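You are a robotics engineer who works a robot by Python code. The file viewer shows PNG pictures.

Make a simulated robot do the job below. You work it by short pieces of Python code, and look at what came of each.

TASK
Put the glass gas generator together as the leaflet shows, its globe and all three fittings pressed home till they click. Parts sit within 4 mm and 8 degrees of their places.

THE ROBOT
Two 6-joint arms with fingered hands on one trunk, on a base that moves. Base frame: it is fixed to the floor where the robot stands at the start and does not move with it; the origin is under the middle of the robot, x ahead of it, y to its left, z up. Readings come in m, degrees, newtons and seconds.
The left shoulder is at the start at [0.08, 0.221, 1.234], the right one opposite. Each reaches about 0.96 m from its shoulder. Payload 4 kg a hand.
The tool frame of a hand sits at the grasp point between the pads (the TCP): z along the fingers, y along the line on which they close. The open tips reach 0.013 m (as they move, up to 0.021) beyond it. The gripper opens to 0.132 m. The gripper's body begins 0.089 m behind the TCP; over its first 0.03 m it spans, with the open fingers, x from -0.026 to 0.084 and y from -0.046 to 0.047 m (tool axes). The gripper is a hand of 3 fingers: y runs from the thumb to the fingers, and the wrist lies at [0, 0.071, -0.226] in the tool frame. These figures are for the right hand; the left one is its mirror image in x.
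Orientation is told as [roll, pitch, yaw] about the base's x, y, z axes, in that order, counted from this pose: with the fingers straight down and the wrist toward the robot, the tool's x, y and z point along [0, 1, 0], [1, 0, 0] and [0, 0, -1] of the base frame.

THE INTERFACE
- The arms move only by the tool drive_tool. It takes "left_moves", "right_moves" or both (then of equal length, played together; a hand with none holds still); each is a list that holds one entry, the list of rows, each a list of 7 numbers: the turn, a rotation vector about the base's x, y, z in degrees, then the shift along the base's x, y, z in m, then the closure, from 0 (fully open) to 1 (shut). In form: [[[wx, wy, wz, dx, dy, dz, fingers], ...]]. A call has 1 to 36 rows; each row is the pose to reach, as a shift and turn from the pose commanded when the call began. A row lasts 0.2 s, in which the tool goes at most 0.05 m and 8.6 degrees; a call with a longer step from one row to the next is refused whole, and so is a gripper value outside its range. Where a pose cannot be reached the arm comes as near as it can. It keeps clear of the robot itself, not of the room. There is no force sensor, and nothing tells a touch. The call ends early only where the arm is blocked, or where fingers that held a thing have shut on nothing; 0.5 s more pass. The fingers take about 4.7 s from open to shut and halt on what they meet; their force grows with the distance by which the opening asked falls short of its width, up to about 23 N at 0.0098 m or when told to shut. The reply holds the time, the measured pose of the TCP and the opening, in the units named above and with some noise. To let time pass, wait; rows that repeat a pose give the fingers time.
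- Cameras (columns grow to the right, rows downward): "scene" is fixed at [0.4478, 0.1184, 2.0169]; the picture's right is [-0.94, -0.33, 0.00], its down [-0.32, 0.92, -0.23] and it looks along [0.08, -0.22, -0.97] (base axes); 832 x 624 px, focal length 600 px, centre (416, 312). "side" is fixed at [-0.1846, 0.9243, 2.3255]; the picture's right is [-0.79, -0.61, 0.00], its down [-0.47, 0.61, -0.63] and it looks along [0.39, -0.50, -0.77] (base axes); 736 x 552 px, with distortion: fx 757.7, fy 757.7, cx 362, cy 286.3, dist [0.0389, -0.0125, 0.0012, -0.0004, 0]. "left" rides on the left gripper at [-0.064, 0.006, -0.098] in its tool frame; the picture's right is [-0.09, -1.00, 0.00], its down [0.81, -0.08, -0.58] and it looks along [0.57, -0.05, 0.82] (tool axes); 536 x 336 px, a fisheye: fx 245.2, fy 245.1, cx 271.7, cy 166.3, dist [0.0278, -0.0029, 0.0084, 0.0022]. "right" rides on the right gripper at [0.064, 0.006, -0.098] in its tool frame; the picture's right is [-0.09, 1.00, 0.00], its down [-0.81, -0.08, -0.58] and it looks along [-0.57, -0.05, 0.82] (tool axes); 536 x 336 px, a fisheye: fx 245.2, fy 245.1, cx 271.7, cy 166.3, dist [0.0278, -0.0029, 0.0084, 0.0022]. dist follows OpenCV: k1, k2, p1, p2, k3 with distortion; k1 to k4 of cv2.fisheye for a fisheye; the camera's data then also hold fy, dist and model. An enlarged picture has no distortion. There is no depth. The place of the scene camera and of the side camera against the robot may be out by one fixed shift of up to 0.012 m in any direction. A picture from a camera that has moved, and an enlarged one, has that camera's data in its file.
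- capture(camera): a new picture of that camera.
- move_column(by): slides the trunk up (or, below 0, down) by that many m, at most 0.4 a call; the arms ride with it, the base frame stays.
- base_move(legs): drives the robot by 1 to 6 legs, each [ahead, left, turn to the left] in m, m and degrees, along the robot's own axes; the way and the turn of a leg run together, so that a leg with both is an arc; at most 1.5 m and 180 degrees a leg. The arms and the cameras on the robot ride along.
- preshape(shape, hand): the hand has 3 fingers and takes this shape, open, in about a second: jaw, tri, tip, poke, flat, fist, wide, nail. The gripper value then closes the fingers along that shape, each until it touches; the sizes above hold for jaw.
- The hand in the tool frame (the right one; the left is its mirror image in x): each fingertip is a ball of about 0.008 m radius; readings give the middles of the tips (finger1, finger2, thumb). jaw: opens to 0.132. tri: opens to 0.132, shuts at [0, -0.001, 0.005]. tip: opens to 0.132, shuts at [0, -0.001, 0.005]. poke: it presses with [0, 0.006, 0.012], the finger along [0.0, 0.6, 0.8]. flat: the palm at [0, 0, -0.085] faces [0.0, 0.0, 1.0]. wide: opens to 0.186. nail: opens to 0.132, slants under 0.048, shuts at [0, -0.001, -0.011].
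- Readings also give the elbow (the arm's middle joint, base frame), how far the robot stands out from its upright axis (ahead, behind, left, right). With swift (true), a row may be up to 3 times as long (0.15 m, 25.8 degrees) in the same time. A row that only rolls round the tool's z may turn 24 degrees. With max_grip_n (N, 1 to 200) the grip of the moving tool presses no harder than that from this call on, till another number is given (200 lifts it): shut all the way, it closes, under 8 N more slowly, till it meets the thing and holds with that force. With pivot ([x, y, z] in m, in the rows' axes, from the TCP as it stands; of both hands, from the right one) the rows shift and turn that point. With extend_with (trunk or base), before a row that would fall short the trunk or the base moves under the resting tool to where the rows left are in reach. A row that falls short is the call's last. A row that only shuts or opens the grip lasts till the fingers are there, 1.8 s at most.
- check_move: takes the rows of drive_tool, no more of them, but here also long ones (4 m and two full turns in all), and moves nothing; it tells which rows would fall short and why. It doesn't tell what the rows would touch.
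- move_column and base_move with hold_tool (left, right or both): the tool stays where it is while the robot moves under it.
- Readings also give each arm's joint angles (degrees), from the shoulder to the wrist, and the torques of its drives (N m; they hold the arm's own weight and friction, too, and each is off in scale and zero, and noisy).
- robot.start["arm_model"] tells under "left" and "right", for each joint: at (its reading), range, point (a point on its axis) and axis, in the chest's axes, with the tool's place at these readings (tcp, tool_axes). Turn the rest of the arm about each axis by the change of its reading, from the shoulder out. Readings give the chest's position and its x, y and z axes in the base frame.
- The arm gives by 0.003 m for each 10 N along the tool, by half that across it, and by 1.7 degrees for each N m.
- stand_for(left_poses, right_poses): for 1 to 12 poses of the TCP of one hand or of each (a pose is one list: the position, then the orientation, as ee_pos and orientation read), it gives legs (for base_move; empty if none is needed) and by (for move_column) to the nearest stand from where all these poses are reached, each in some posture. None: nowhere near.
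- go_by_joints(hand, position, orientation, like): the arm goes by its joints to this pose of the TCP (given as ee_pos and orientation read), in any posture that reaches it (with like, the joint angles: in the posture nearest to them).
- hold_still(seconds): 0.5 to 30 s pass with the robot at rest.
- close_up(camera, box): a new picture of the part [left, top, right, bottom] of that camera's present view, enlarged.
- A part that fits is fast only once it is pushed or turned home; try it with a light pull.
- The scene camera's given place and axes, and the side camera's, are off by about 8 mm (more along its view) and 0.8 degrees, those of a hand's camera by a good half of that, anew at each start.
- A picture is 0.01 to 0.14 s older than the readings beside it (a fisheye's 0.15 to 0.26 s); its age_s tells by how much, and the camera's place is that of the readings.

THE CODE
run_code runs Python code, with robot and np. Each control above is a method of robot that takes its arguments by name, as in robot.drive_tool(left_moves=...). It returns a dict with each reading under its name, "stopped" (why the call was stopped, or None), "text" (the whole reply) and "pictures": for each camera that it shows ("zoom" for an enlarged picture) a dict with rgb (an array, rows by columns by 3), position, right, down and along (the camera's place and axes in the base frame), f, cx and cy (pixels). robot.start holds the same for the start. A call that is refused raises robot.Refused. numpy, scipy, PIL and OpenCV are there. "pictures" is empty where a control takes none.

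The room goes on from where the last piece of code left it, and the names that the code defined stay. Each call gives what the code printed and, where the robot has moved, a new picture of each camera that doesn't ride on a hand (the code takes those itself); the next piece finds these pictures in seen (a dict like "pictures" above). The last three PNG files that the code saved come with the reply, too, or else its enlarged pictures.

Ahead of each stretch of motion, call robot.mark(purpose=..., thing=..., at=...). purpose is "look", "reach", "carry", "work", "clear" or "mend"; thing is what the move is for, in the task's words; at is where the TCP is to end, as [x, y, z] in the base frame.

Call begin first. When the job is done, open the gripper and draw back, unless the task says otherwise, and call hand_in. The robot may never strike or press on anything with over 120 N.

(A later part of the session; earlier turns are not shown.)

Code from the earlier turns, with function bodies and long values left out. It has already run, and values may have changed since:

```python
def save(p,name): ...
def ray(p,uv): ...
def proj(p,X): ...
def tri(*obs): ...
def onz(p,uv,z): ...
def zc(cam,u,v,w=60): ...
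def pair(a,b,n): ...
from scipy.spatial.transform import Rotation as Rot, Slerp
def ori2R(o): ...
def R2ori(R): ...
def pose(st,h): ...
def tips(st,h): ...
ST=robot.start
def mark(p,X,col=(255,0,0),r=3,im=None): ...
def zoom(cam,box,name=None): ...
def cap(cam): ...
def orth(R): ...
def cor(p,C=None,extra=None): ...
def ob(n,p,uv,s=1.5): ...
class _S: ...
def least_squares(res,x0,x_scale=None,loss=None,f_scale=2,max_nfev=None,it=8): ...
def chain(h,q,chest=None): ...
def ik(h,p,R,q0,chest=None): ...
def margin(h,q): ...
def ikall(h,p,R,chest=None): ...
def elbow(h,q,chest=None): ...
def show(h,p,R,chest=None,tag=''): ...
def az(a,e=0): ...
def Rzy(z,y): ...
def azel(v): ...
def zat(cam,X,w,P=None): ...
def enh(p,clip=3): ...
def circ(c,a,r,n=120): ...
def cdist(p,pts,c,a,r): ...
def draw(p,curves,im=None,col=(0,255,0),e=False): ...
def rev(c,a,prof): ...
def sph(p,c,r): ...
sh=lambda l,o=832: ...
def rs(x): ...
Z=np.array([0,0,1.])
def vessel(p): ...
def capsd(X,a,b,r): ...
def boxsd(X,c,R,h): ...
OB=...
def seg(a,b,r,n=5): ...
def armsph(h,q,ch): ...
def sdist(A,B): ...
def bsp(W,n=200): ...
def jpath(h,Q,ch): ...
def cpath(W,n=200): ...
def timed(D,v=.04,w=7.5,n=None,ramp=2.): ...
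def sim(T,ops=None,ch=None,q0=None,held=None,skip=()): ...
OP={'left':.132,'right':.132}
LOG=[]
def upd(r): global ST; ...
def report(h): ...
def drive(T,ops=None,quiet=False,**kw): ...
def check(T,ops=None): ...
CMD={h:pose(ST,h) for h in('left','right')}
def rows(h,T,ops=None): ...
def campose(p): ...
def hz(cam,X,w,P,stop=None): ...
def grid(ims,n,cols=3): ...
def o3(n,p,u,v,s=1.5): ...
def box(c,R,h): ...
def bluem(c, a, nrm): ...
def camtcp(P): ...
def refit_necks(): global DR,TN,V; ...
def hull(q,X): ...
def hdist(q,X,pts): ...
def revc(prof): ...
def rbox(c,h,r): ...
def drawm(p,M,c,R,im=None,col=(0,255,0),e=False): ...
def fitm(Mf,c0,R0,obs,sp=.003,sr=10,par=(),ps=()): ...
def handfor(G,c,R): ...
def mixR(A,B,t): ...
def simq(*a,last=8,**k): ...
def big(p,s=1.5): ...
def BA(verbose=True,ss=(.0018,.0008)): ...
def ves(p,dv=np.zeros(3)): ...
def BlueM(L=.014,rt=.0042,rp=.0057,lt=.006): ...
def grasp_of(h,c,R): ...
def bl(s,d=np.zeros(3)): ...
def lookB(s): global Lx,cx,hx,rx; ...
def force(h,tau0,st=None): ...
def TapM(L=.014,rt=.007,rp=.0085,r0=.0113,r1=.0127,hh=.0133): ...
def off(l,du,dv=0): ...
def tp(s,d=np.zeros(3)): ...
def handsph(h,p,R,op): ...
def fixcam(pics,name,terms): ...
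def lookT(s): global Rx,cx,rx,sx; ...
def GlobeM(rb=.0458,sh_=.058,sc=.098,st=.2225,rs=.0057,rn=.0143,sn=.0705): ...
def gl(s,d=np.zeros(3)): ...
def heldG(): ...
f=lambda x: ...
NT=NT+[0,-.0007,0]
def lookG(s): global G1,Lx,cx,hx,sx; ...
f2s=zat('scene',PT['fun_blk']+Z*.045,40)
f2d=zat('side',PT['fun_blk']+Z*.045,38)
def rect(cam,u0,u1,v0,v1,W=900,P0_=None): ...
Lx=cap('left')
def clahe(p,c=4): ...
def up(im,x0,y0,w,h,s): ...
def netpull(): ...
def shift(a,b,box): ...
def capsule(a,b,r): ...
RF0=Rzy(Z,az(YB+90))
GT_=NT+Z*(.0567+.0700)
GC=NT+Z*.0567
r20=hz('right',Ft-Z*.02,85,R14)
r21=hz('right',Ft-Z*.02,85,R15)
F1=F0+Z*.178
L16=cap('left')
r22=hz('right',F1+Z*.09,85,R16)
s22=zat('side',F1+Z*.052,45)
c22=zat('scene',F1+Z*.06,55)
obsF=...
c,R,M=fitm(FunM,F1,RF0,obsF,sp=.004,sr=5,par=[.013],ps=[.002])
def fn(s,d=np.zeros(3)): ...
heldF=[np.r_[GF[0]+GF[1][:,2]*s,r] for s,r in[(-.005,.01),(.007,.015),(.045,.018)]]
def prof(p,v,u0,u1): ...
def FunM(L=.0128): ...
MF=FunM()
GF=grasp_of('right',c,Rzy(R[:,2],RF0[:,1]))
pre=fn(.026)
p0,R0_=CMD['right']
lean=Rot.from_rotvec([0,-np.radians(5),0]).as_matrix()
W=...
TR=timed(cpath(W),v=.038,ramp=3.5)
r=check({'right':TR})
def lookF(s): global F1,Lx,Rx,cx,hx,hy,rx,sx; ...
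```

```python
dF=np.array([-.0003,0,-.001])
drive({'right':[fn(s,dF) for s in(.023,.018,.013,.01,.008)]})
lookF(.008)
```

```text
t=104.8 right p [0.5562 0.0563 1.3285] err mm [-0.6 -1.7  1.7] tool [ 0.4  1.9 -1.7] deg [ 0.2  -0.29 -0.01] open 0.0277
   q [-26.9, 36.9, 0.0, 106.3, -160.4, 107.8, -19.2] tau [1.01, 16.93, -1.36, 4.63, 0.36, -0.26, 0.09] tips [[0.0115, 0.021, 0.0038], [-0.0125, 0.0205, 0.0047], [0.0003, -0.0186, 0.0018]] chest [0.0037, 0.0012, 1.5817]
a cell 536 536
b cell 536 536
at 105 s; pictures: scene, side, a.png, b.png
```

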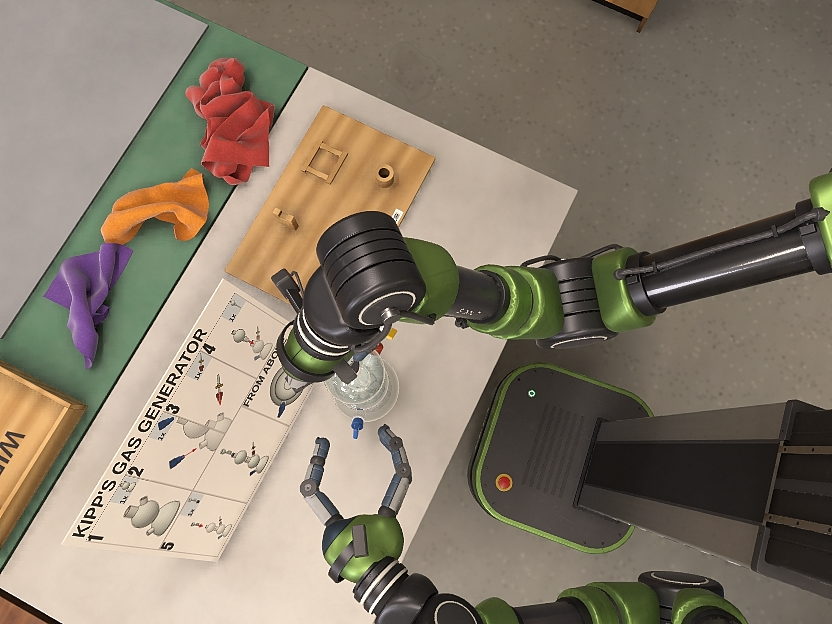

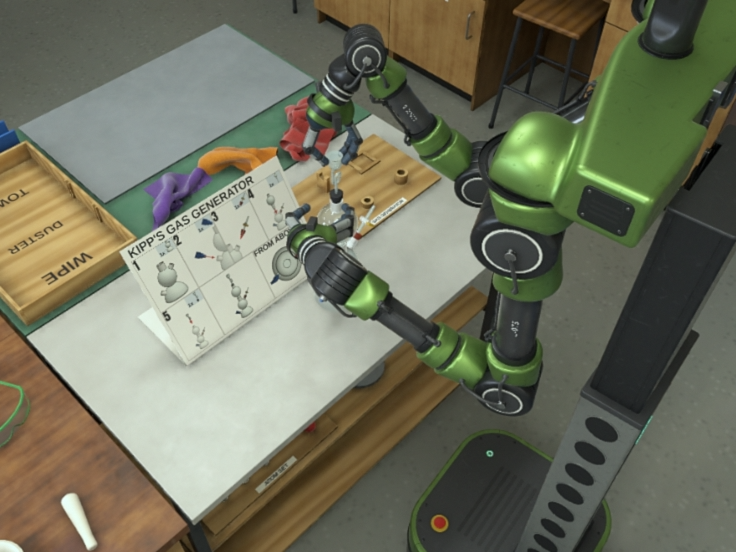

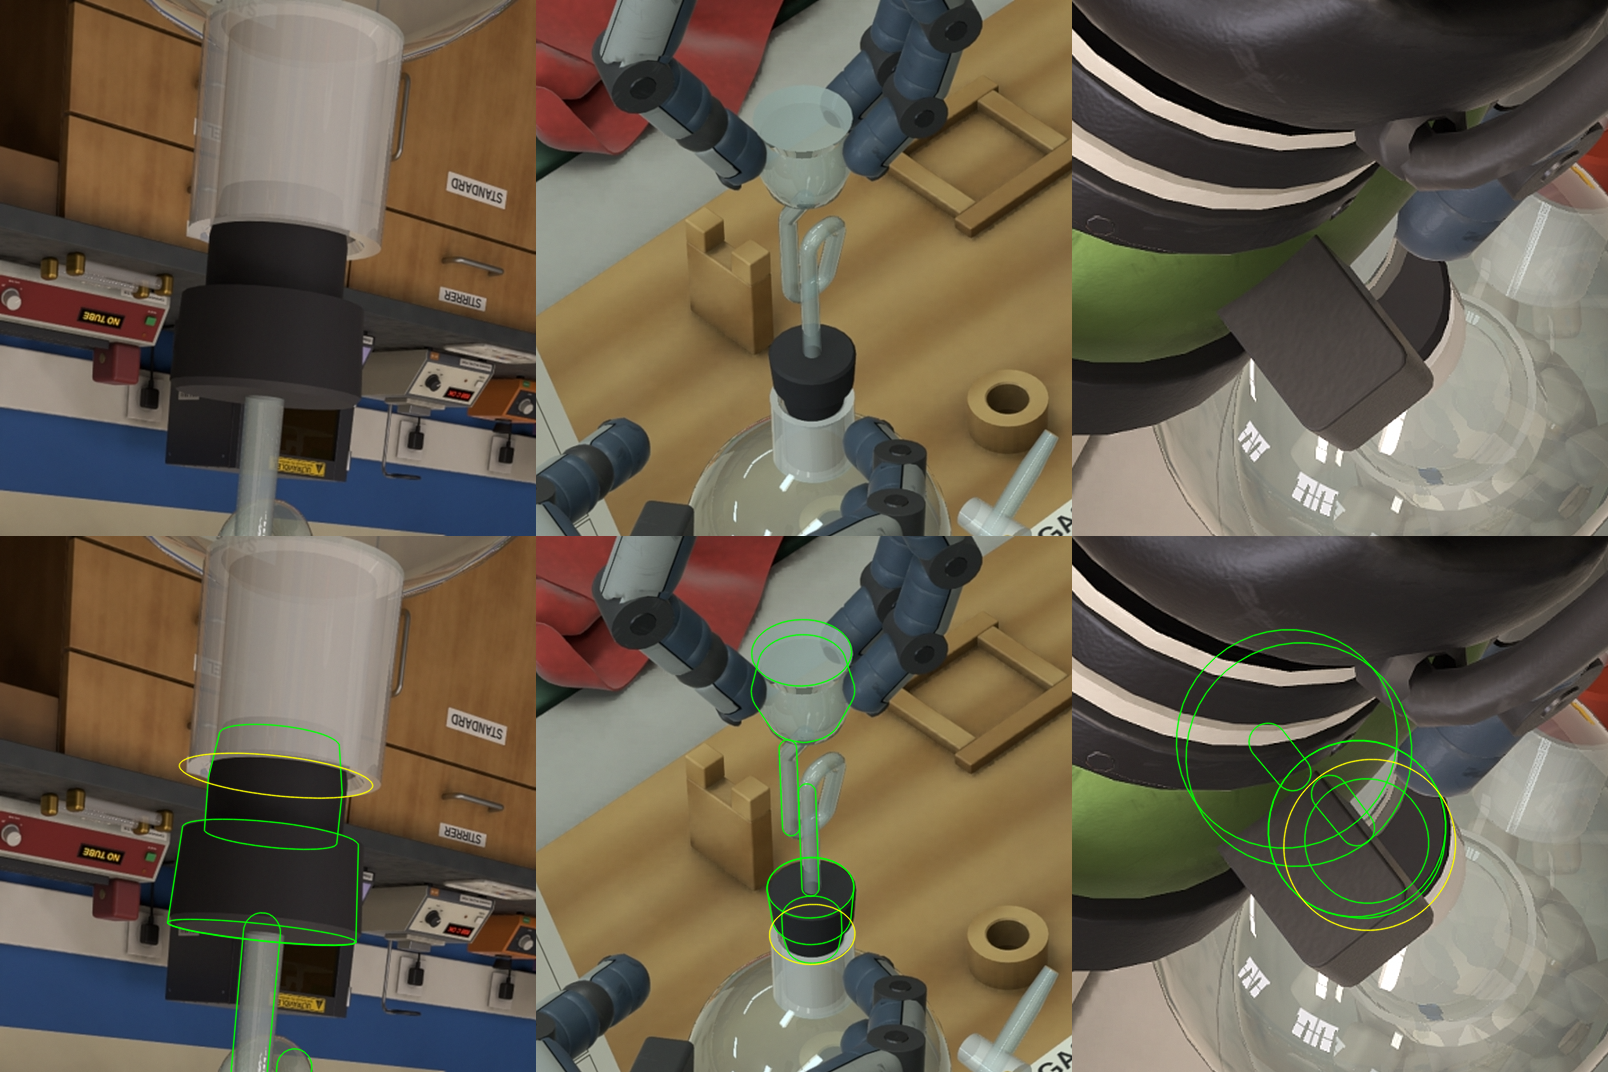

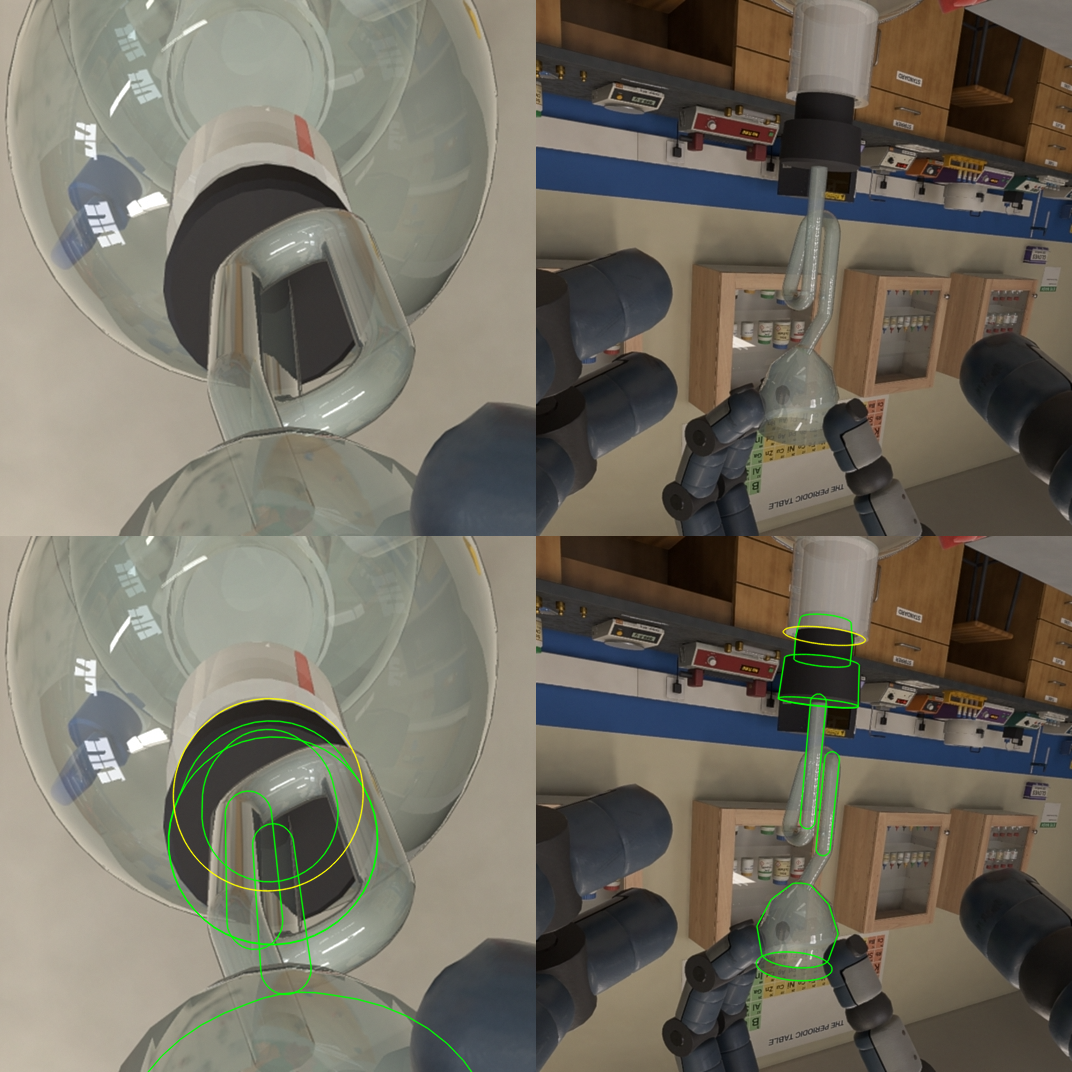

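```python
tauR=(np.array(ST['right_joint torques'])*2+np.array(LOG[-2]['right_joint torques'])+[0,-1.3,0,0,0,0,0])/3
dF=np.array([0.0001,0.0003,-.001])
robot.mark(purpose='work',thing='safety funnel',at=[float(x) for x in fn(0,dF)[0]])
drive({'right':[fn(s,dF) for s in(.0055,.003,.0005,-.002,-.004,-.0055,-.0065)]})
print('F',force('right',tauR))
lookF(0);hprev=hx;sprev=sx
```

```text
t=106.5 right p [0.556  0.0581 1.3196] err mm [-1.2 -0.2  7.3] tool [-0.9  1.1 -7.3] deg [ 0.25 -0.21  0.09] open 0.0279
   q [-26.9, 36.2, 0.0, 105.8, -160.4, 106.8, -19.6] tau [1.18, 11.21, -1.91, 0.89, 0.28, 0.67, 0.24] tips [[0.0115, 0.021, 0.0038], [-0.0125, 0.0205, 0.0047], [0.0003, -0.0186, 0.0018]] chest [0.0012, 0.0006, 1.5825]
F [ -1.4554  -0.3052 -10.8104]
a cell 536 536
b cell 536 536
at 107 s; pictures: scene, side, a.png, b.png
```

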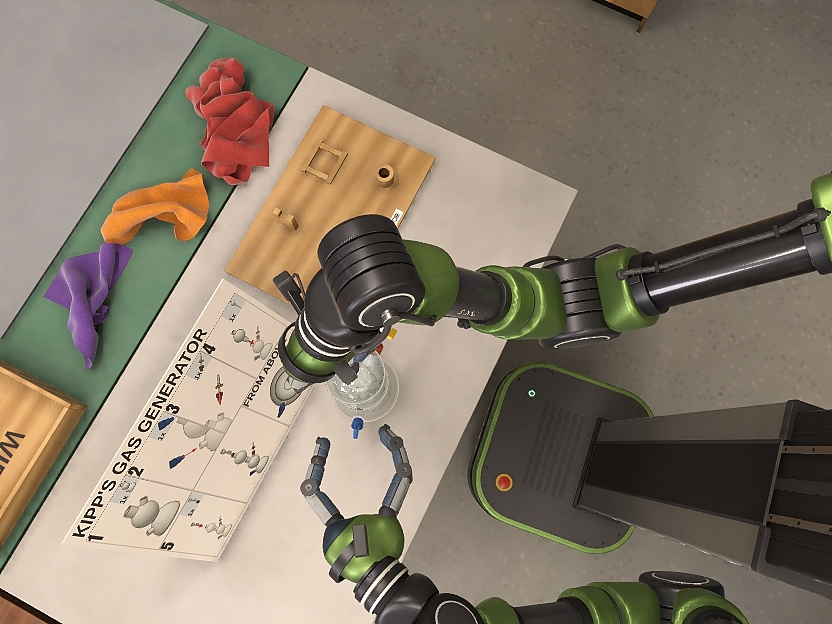

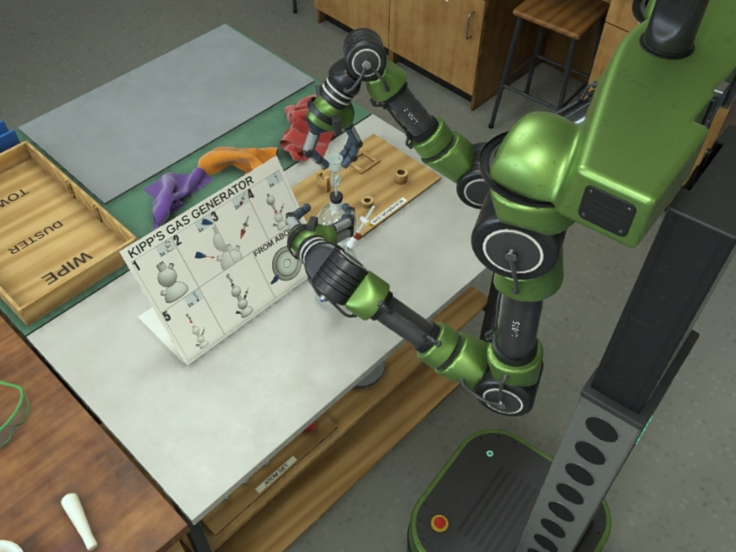

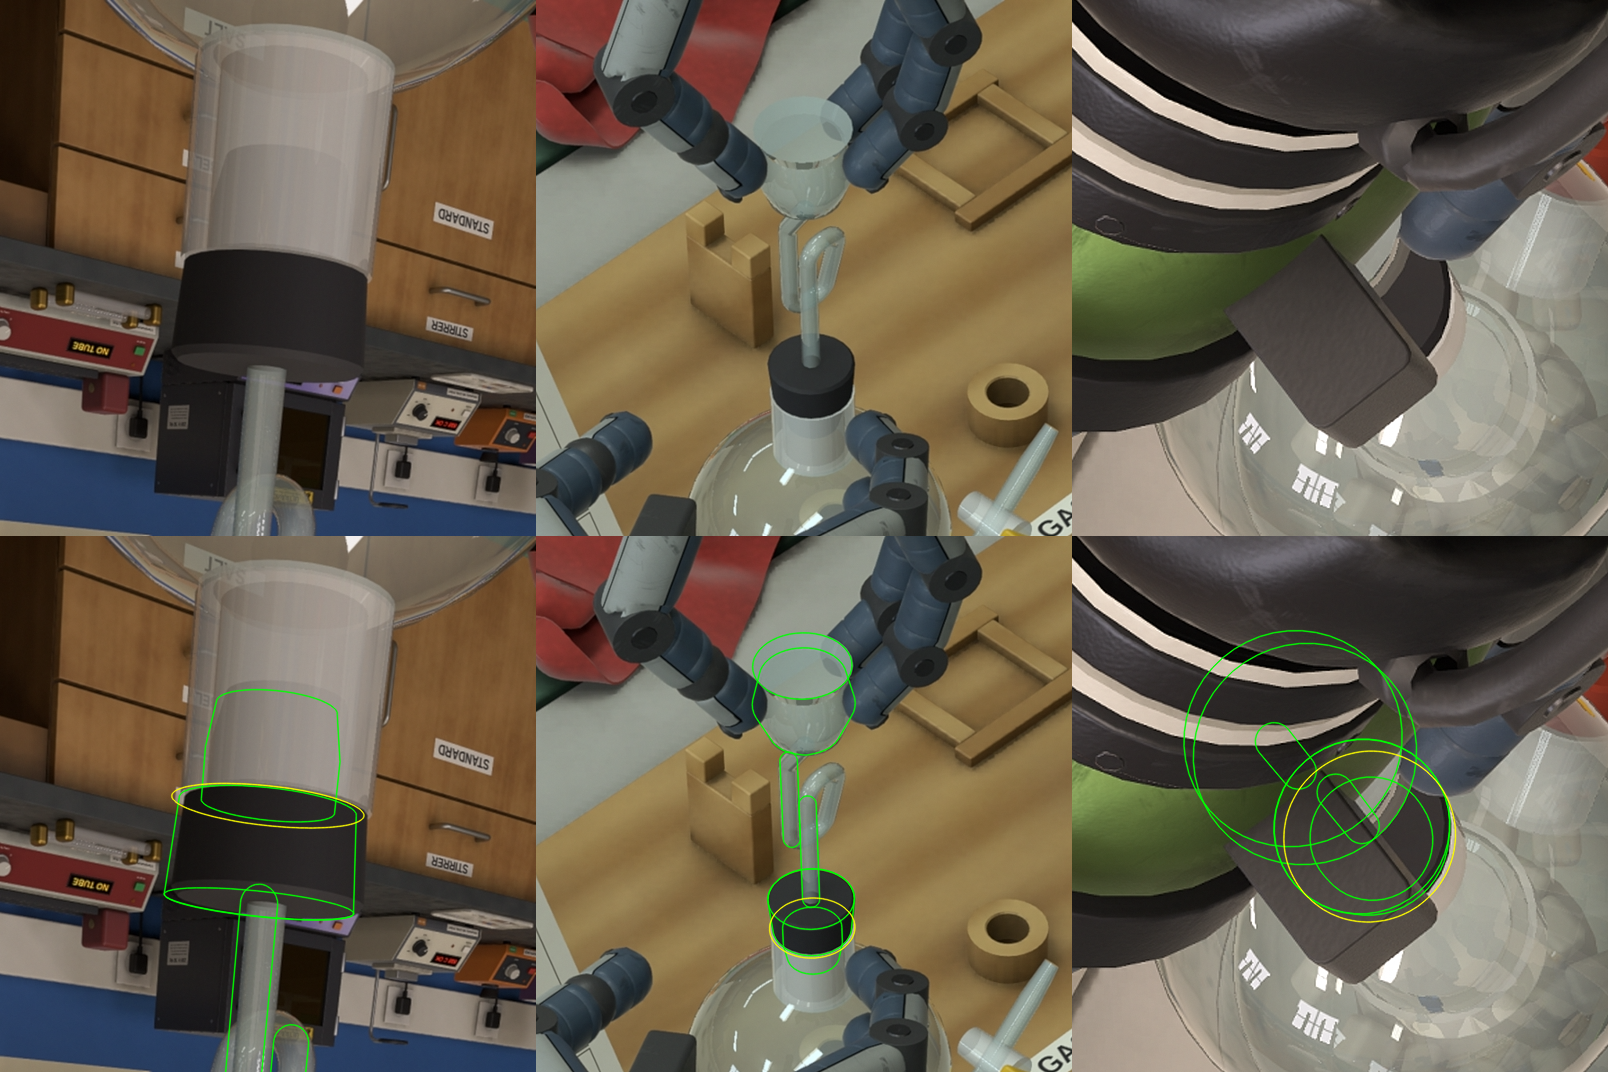

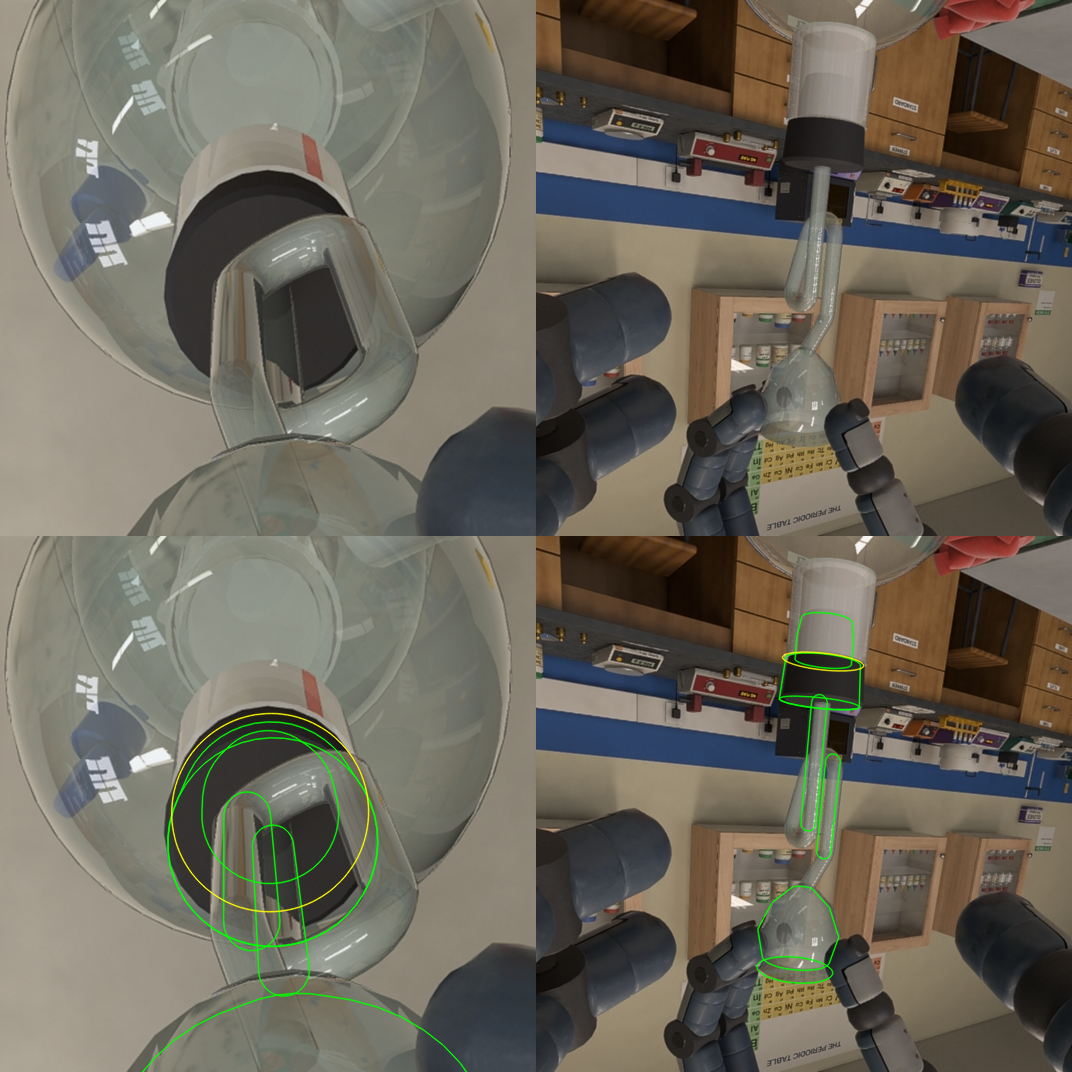

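```python
robot.mark(purpose='work',thing='safety funnel (light pull)',at=[float(x) for x in fn(.0015,dF)[0]])
drive({'right':[fn(s,dF) for s in(-.003,-.0005,.001,.0014,.0015)]})
print('F',force('right',tauR))
lookF(0)
print('bung px',shift(sprev,sx,(335,335,425,415)),'globe neck px',shift(sprev,sx,(335,420,405,478)),'tap px',shift(sprev,sx,(520,430,630,535)))
grid([hprev,hx,sprev['rgb'][:536,100:636],sx['rgb'][:536,100:636]],'a',2)
import os;os.remove('b.png')
```

```text
t=107.6 right p [0.5559 0.0564 1.3191] err mm [-1.3 -1.9 -1.2] tool [-0.1  2.3  1.2] deg [0.02 0.18 0.09] open 0.0278
   q [-26.9, 36.4, 0.0, 105.9, -160.4, 107.3, -19.4] tau [0.35, 17.56, -1.91, 5.13, 0.43, -0.25, 0.2] tips [[0.0115, 0.021, 0.0038], [-0.0125, 0.0205, 0.0047], [0.0003, -0.0186, 0.0018]] chest [0.0045, 0.0013, 1.5818]
F [-1.0159  0.2052  1.6936]
a cell 536 536
b cell 536 536
bung px [-0.0936 -0.0804] globe neck px [-0.0675 -0.0163] tap px [-0.0213 -0.0085]
a cell 536 536
at 108 s; pictures: scene, side, a.png
```

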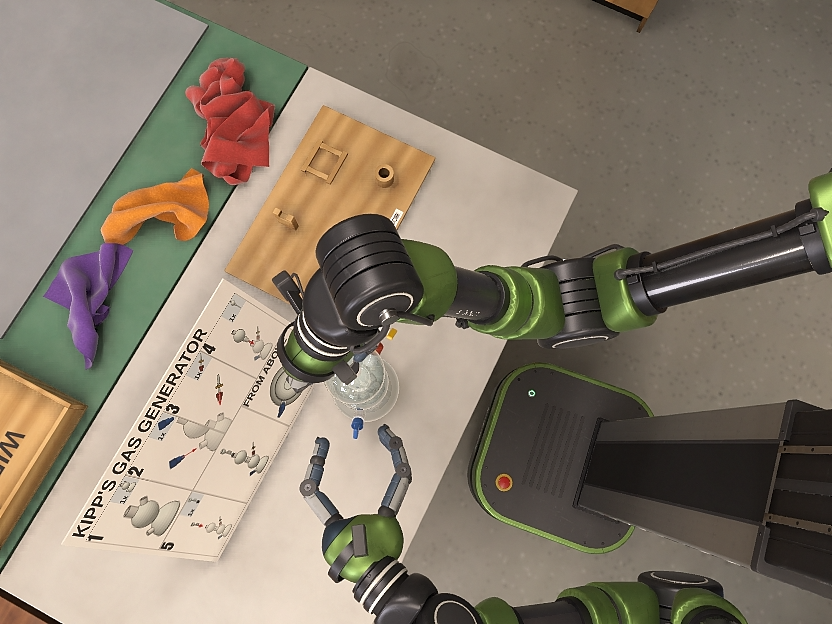

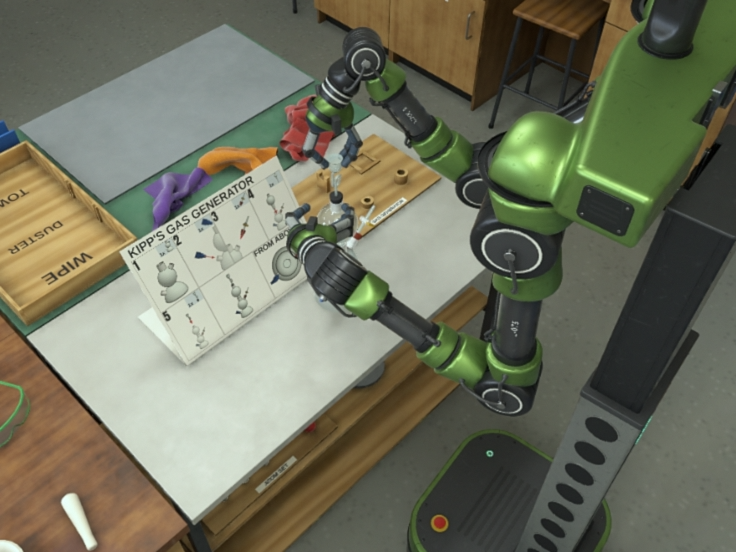

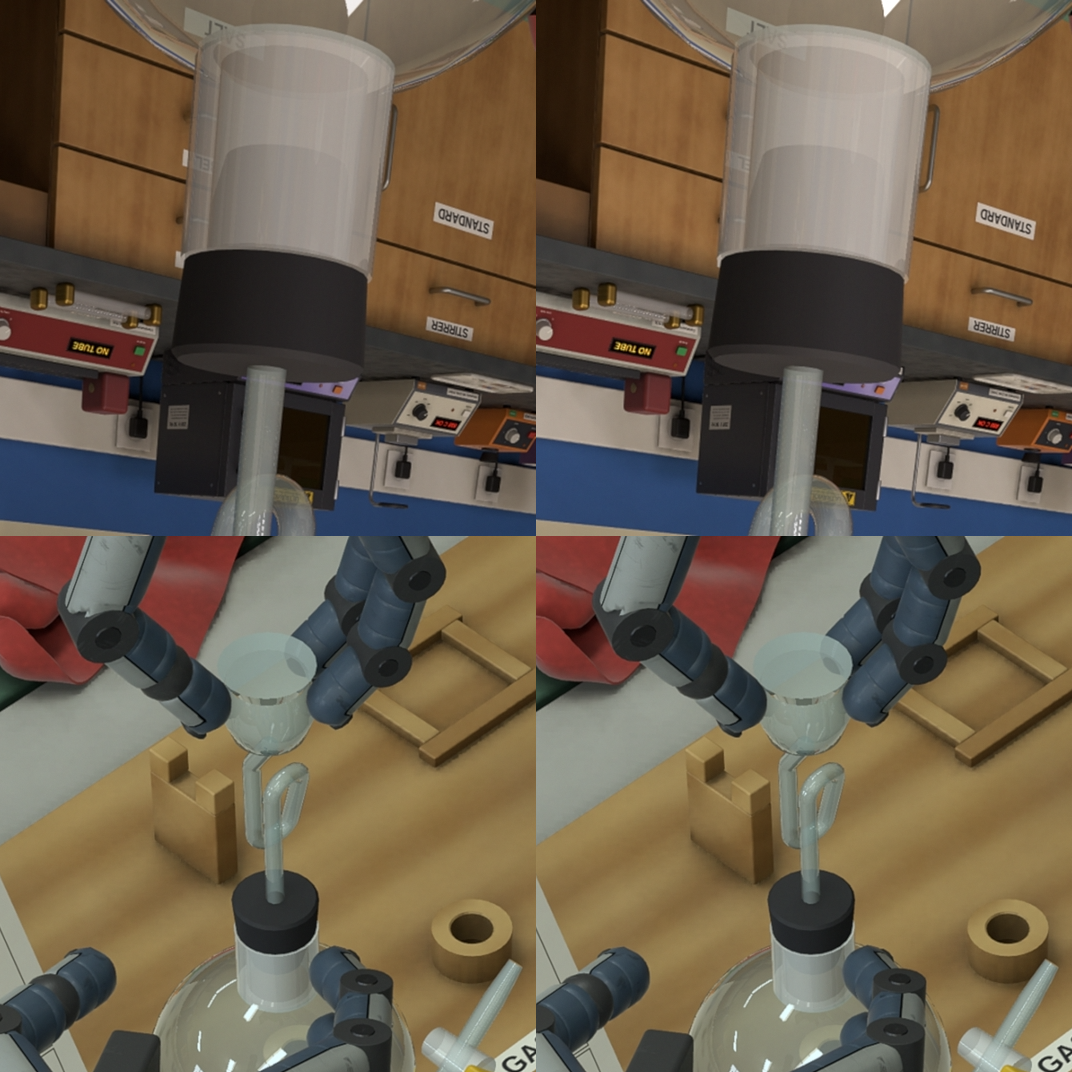

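```python
print(CMD, OP)
print(dF, GT_)
print(ST['text'])
lookF(0)
```

```text
{'left': (array([0.5081, 0.1431, 1.2794]), array([[ 0.1451, -0.8829,  0.4465],
       [-0.2728, -0.4695, -0.8397],
       [ 0.9511,  0.    , -0.309 ]])), 'right': (array([0.5572, 0.0583, 1.3203]), array([[ 0.8482, -0.5295, -0.016 ],
       [-0.5297, -0.8477, -0.0275],
       [ 0.001 ,  0.0318, -0.9995]]))} {'left': 0.06, 'right': 0.015}
[ 0.0001  0.0003 -0.001 ] [0.5548 0.0539 1.2126]
time: 107.6
left_ee_pos: [0.5075, 0.145, 1.2802]
left_orientation: [71.8, -0.2, -152.2]
left_opening: 0.0596
left_shape: jaw
left_fingertips: [[-0.0127, 0.0378, 0.0062], [0.012, 0.0386, 0.0048], [0.0002, -0.039, 0.0037]]
left_joint angles: [17.0, -11.6, 0.0, 132.8, 44.7, -57.8, -140.0]
left_joint torques: [-0.2, 5.14, -0.3, 7.61, 0.58, 0.74, 0.14]
left_elbow: [0.044, 0.208, 1.2072]
right_ee_pos: [0.5559, 0.0564, 1.3191]
right_orientation: [-0.1, -1.9, -121.9]
right_opening: 0.0278
right_shape: jaw
right_fingertips: [[0.0115, 0.021, 0.0038], [-0.0125, 0.0205, 0.0047], [0.0003, -0.0186, 0.0018]]
right_joint angles: [-26.9, 36.4, 0.0, 105.9, -160.4, 107.3, -19.4]
right_joint torques: [0.35, 17.56, -1.91, 5.13, 0.43, -0.25, 0.2]
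right_elbow: [0.3061, -0.1082, 1.3033]
right joints allow a turn about the tool's z of: [0.0, -30.0]
trunk travel left (down, up): [-0.835, 0.005]
robot x, y, heading: [-0.0011, 0.0006, 0.1]
stands out: [0.636, 0.29, 0.366, 0.316]
chest position: [0.0045, 0.0013, 1.5818]
chest axes: [[1.0, -0.0001, -0.0025], [0.0, 1.0, -0.0007], [0.0025, 0.0007, 1.0]]
a cell 536 536
b cell 536 536
at 108 s; pictures: a.png, b.png
```

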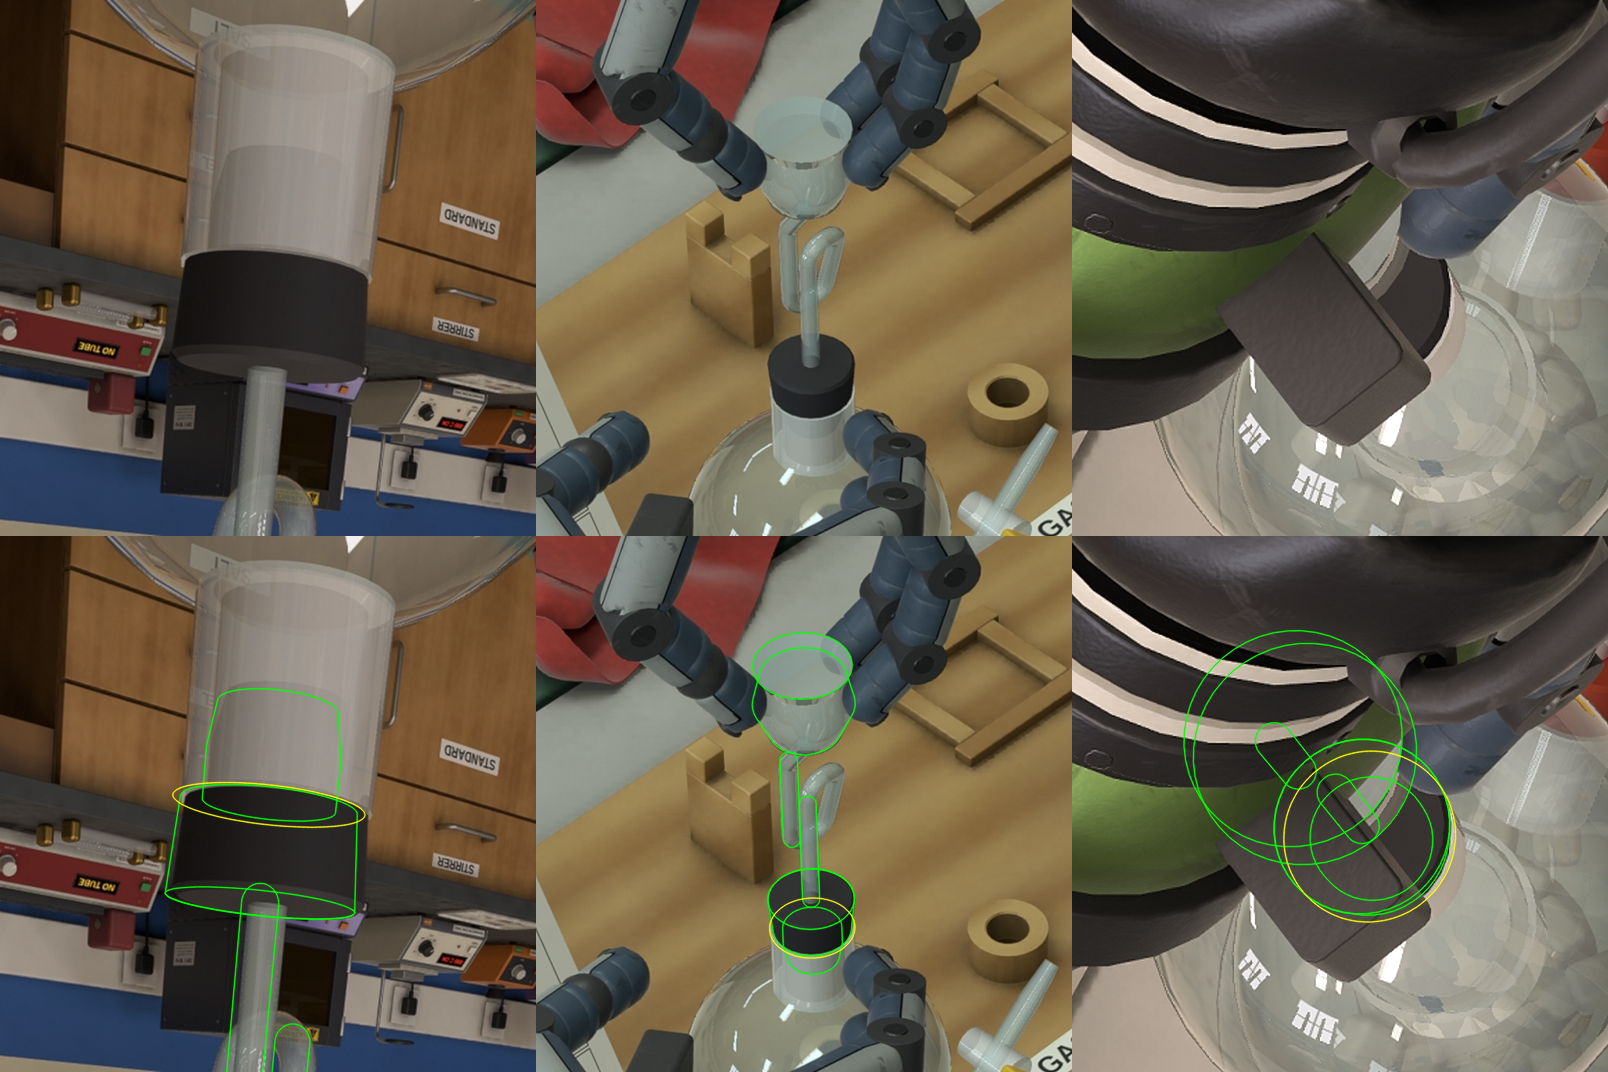

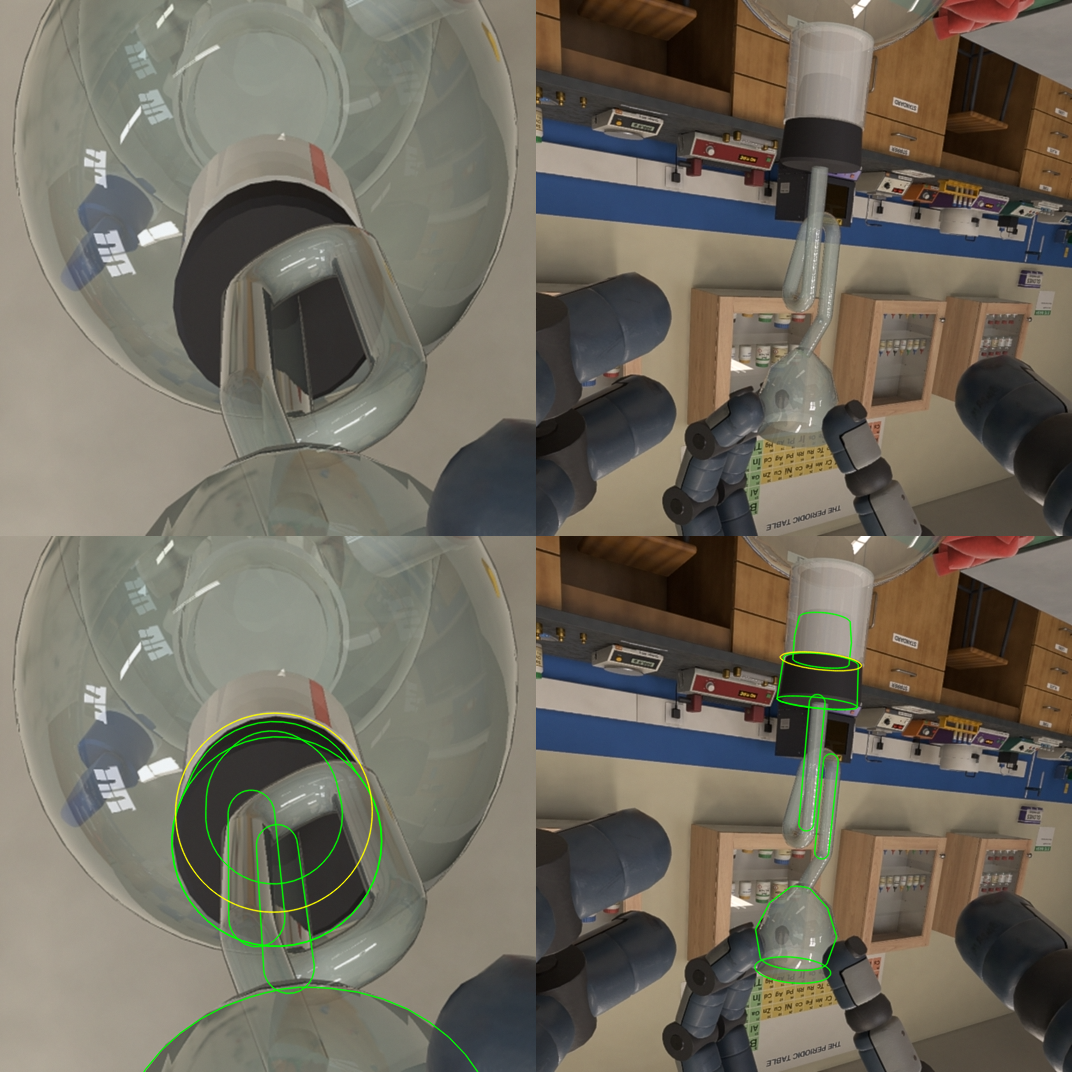

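```python
print('before',force('right',tauR).round(2))
T={'right':[fn(.0021,dF),fn(.0027,dF)]}
robot.mark(purpose='work',thing='safety funnel',at=[float(v) for v in T['right'][-1][0]])
drive(T)
print('after',force('right',tauR).round(2))
lookF(0)
print('bung',shift(sprev,sx,(335,335,425,415)),'globe neck',shift(sprev,sx,(335,420,405,478)))
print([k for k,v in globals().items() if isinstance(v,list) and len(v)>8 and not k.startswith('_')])
```

```text
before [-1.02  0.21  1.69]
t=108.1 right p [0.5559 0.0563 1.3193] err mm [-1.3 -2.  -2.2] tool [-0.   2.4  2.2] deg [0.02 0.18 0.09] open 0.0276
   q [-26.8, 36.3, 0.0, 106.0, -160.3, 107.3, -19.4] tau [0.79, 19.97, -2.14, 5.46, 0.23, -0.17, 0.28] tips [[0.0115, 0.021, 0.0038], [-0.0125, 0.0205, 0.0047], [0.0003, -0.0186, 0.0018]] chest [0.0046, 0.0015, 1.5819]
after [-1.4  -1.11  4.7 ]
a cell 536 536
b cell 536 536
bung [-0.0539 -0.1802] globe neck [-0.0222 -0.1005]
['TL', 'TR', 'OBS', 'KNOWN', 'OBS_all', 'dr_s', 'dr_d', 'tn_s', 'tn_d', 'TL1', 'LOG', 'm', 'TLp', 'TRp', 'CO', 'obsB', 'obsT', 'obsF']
at 108 s; pictures: scene, side, a.png, b.png
```

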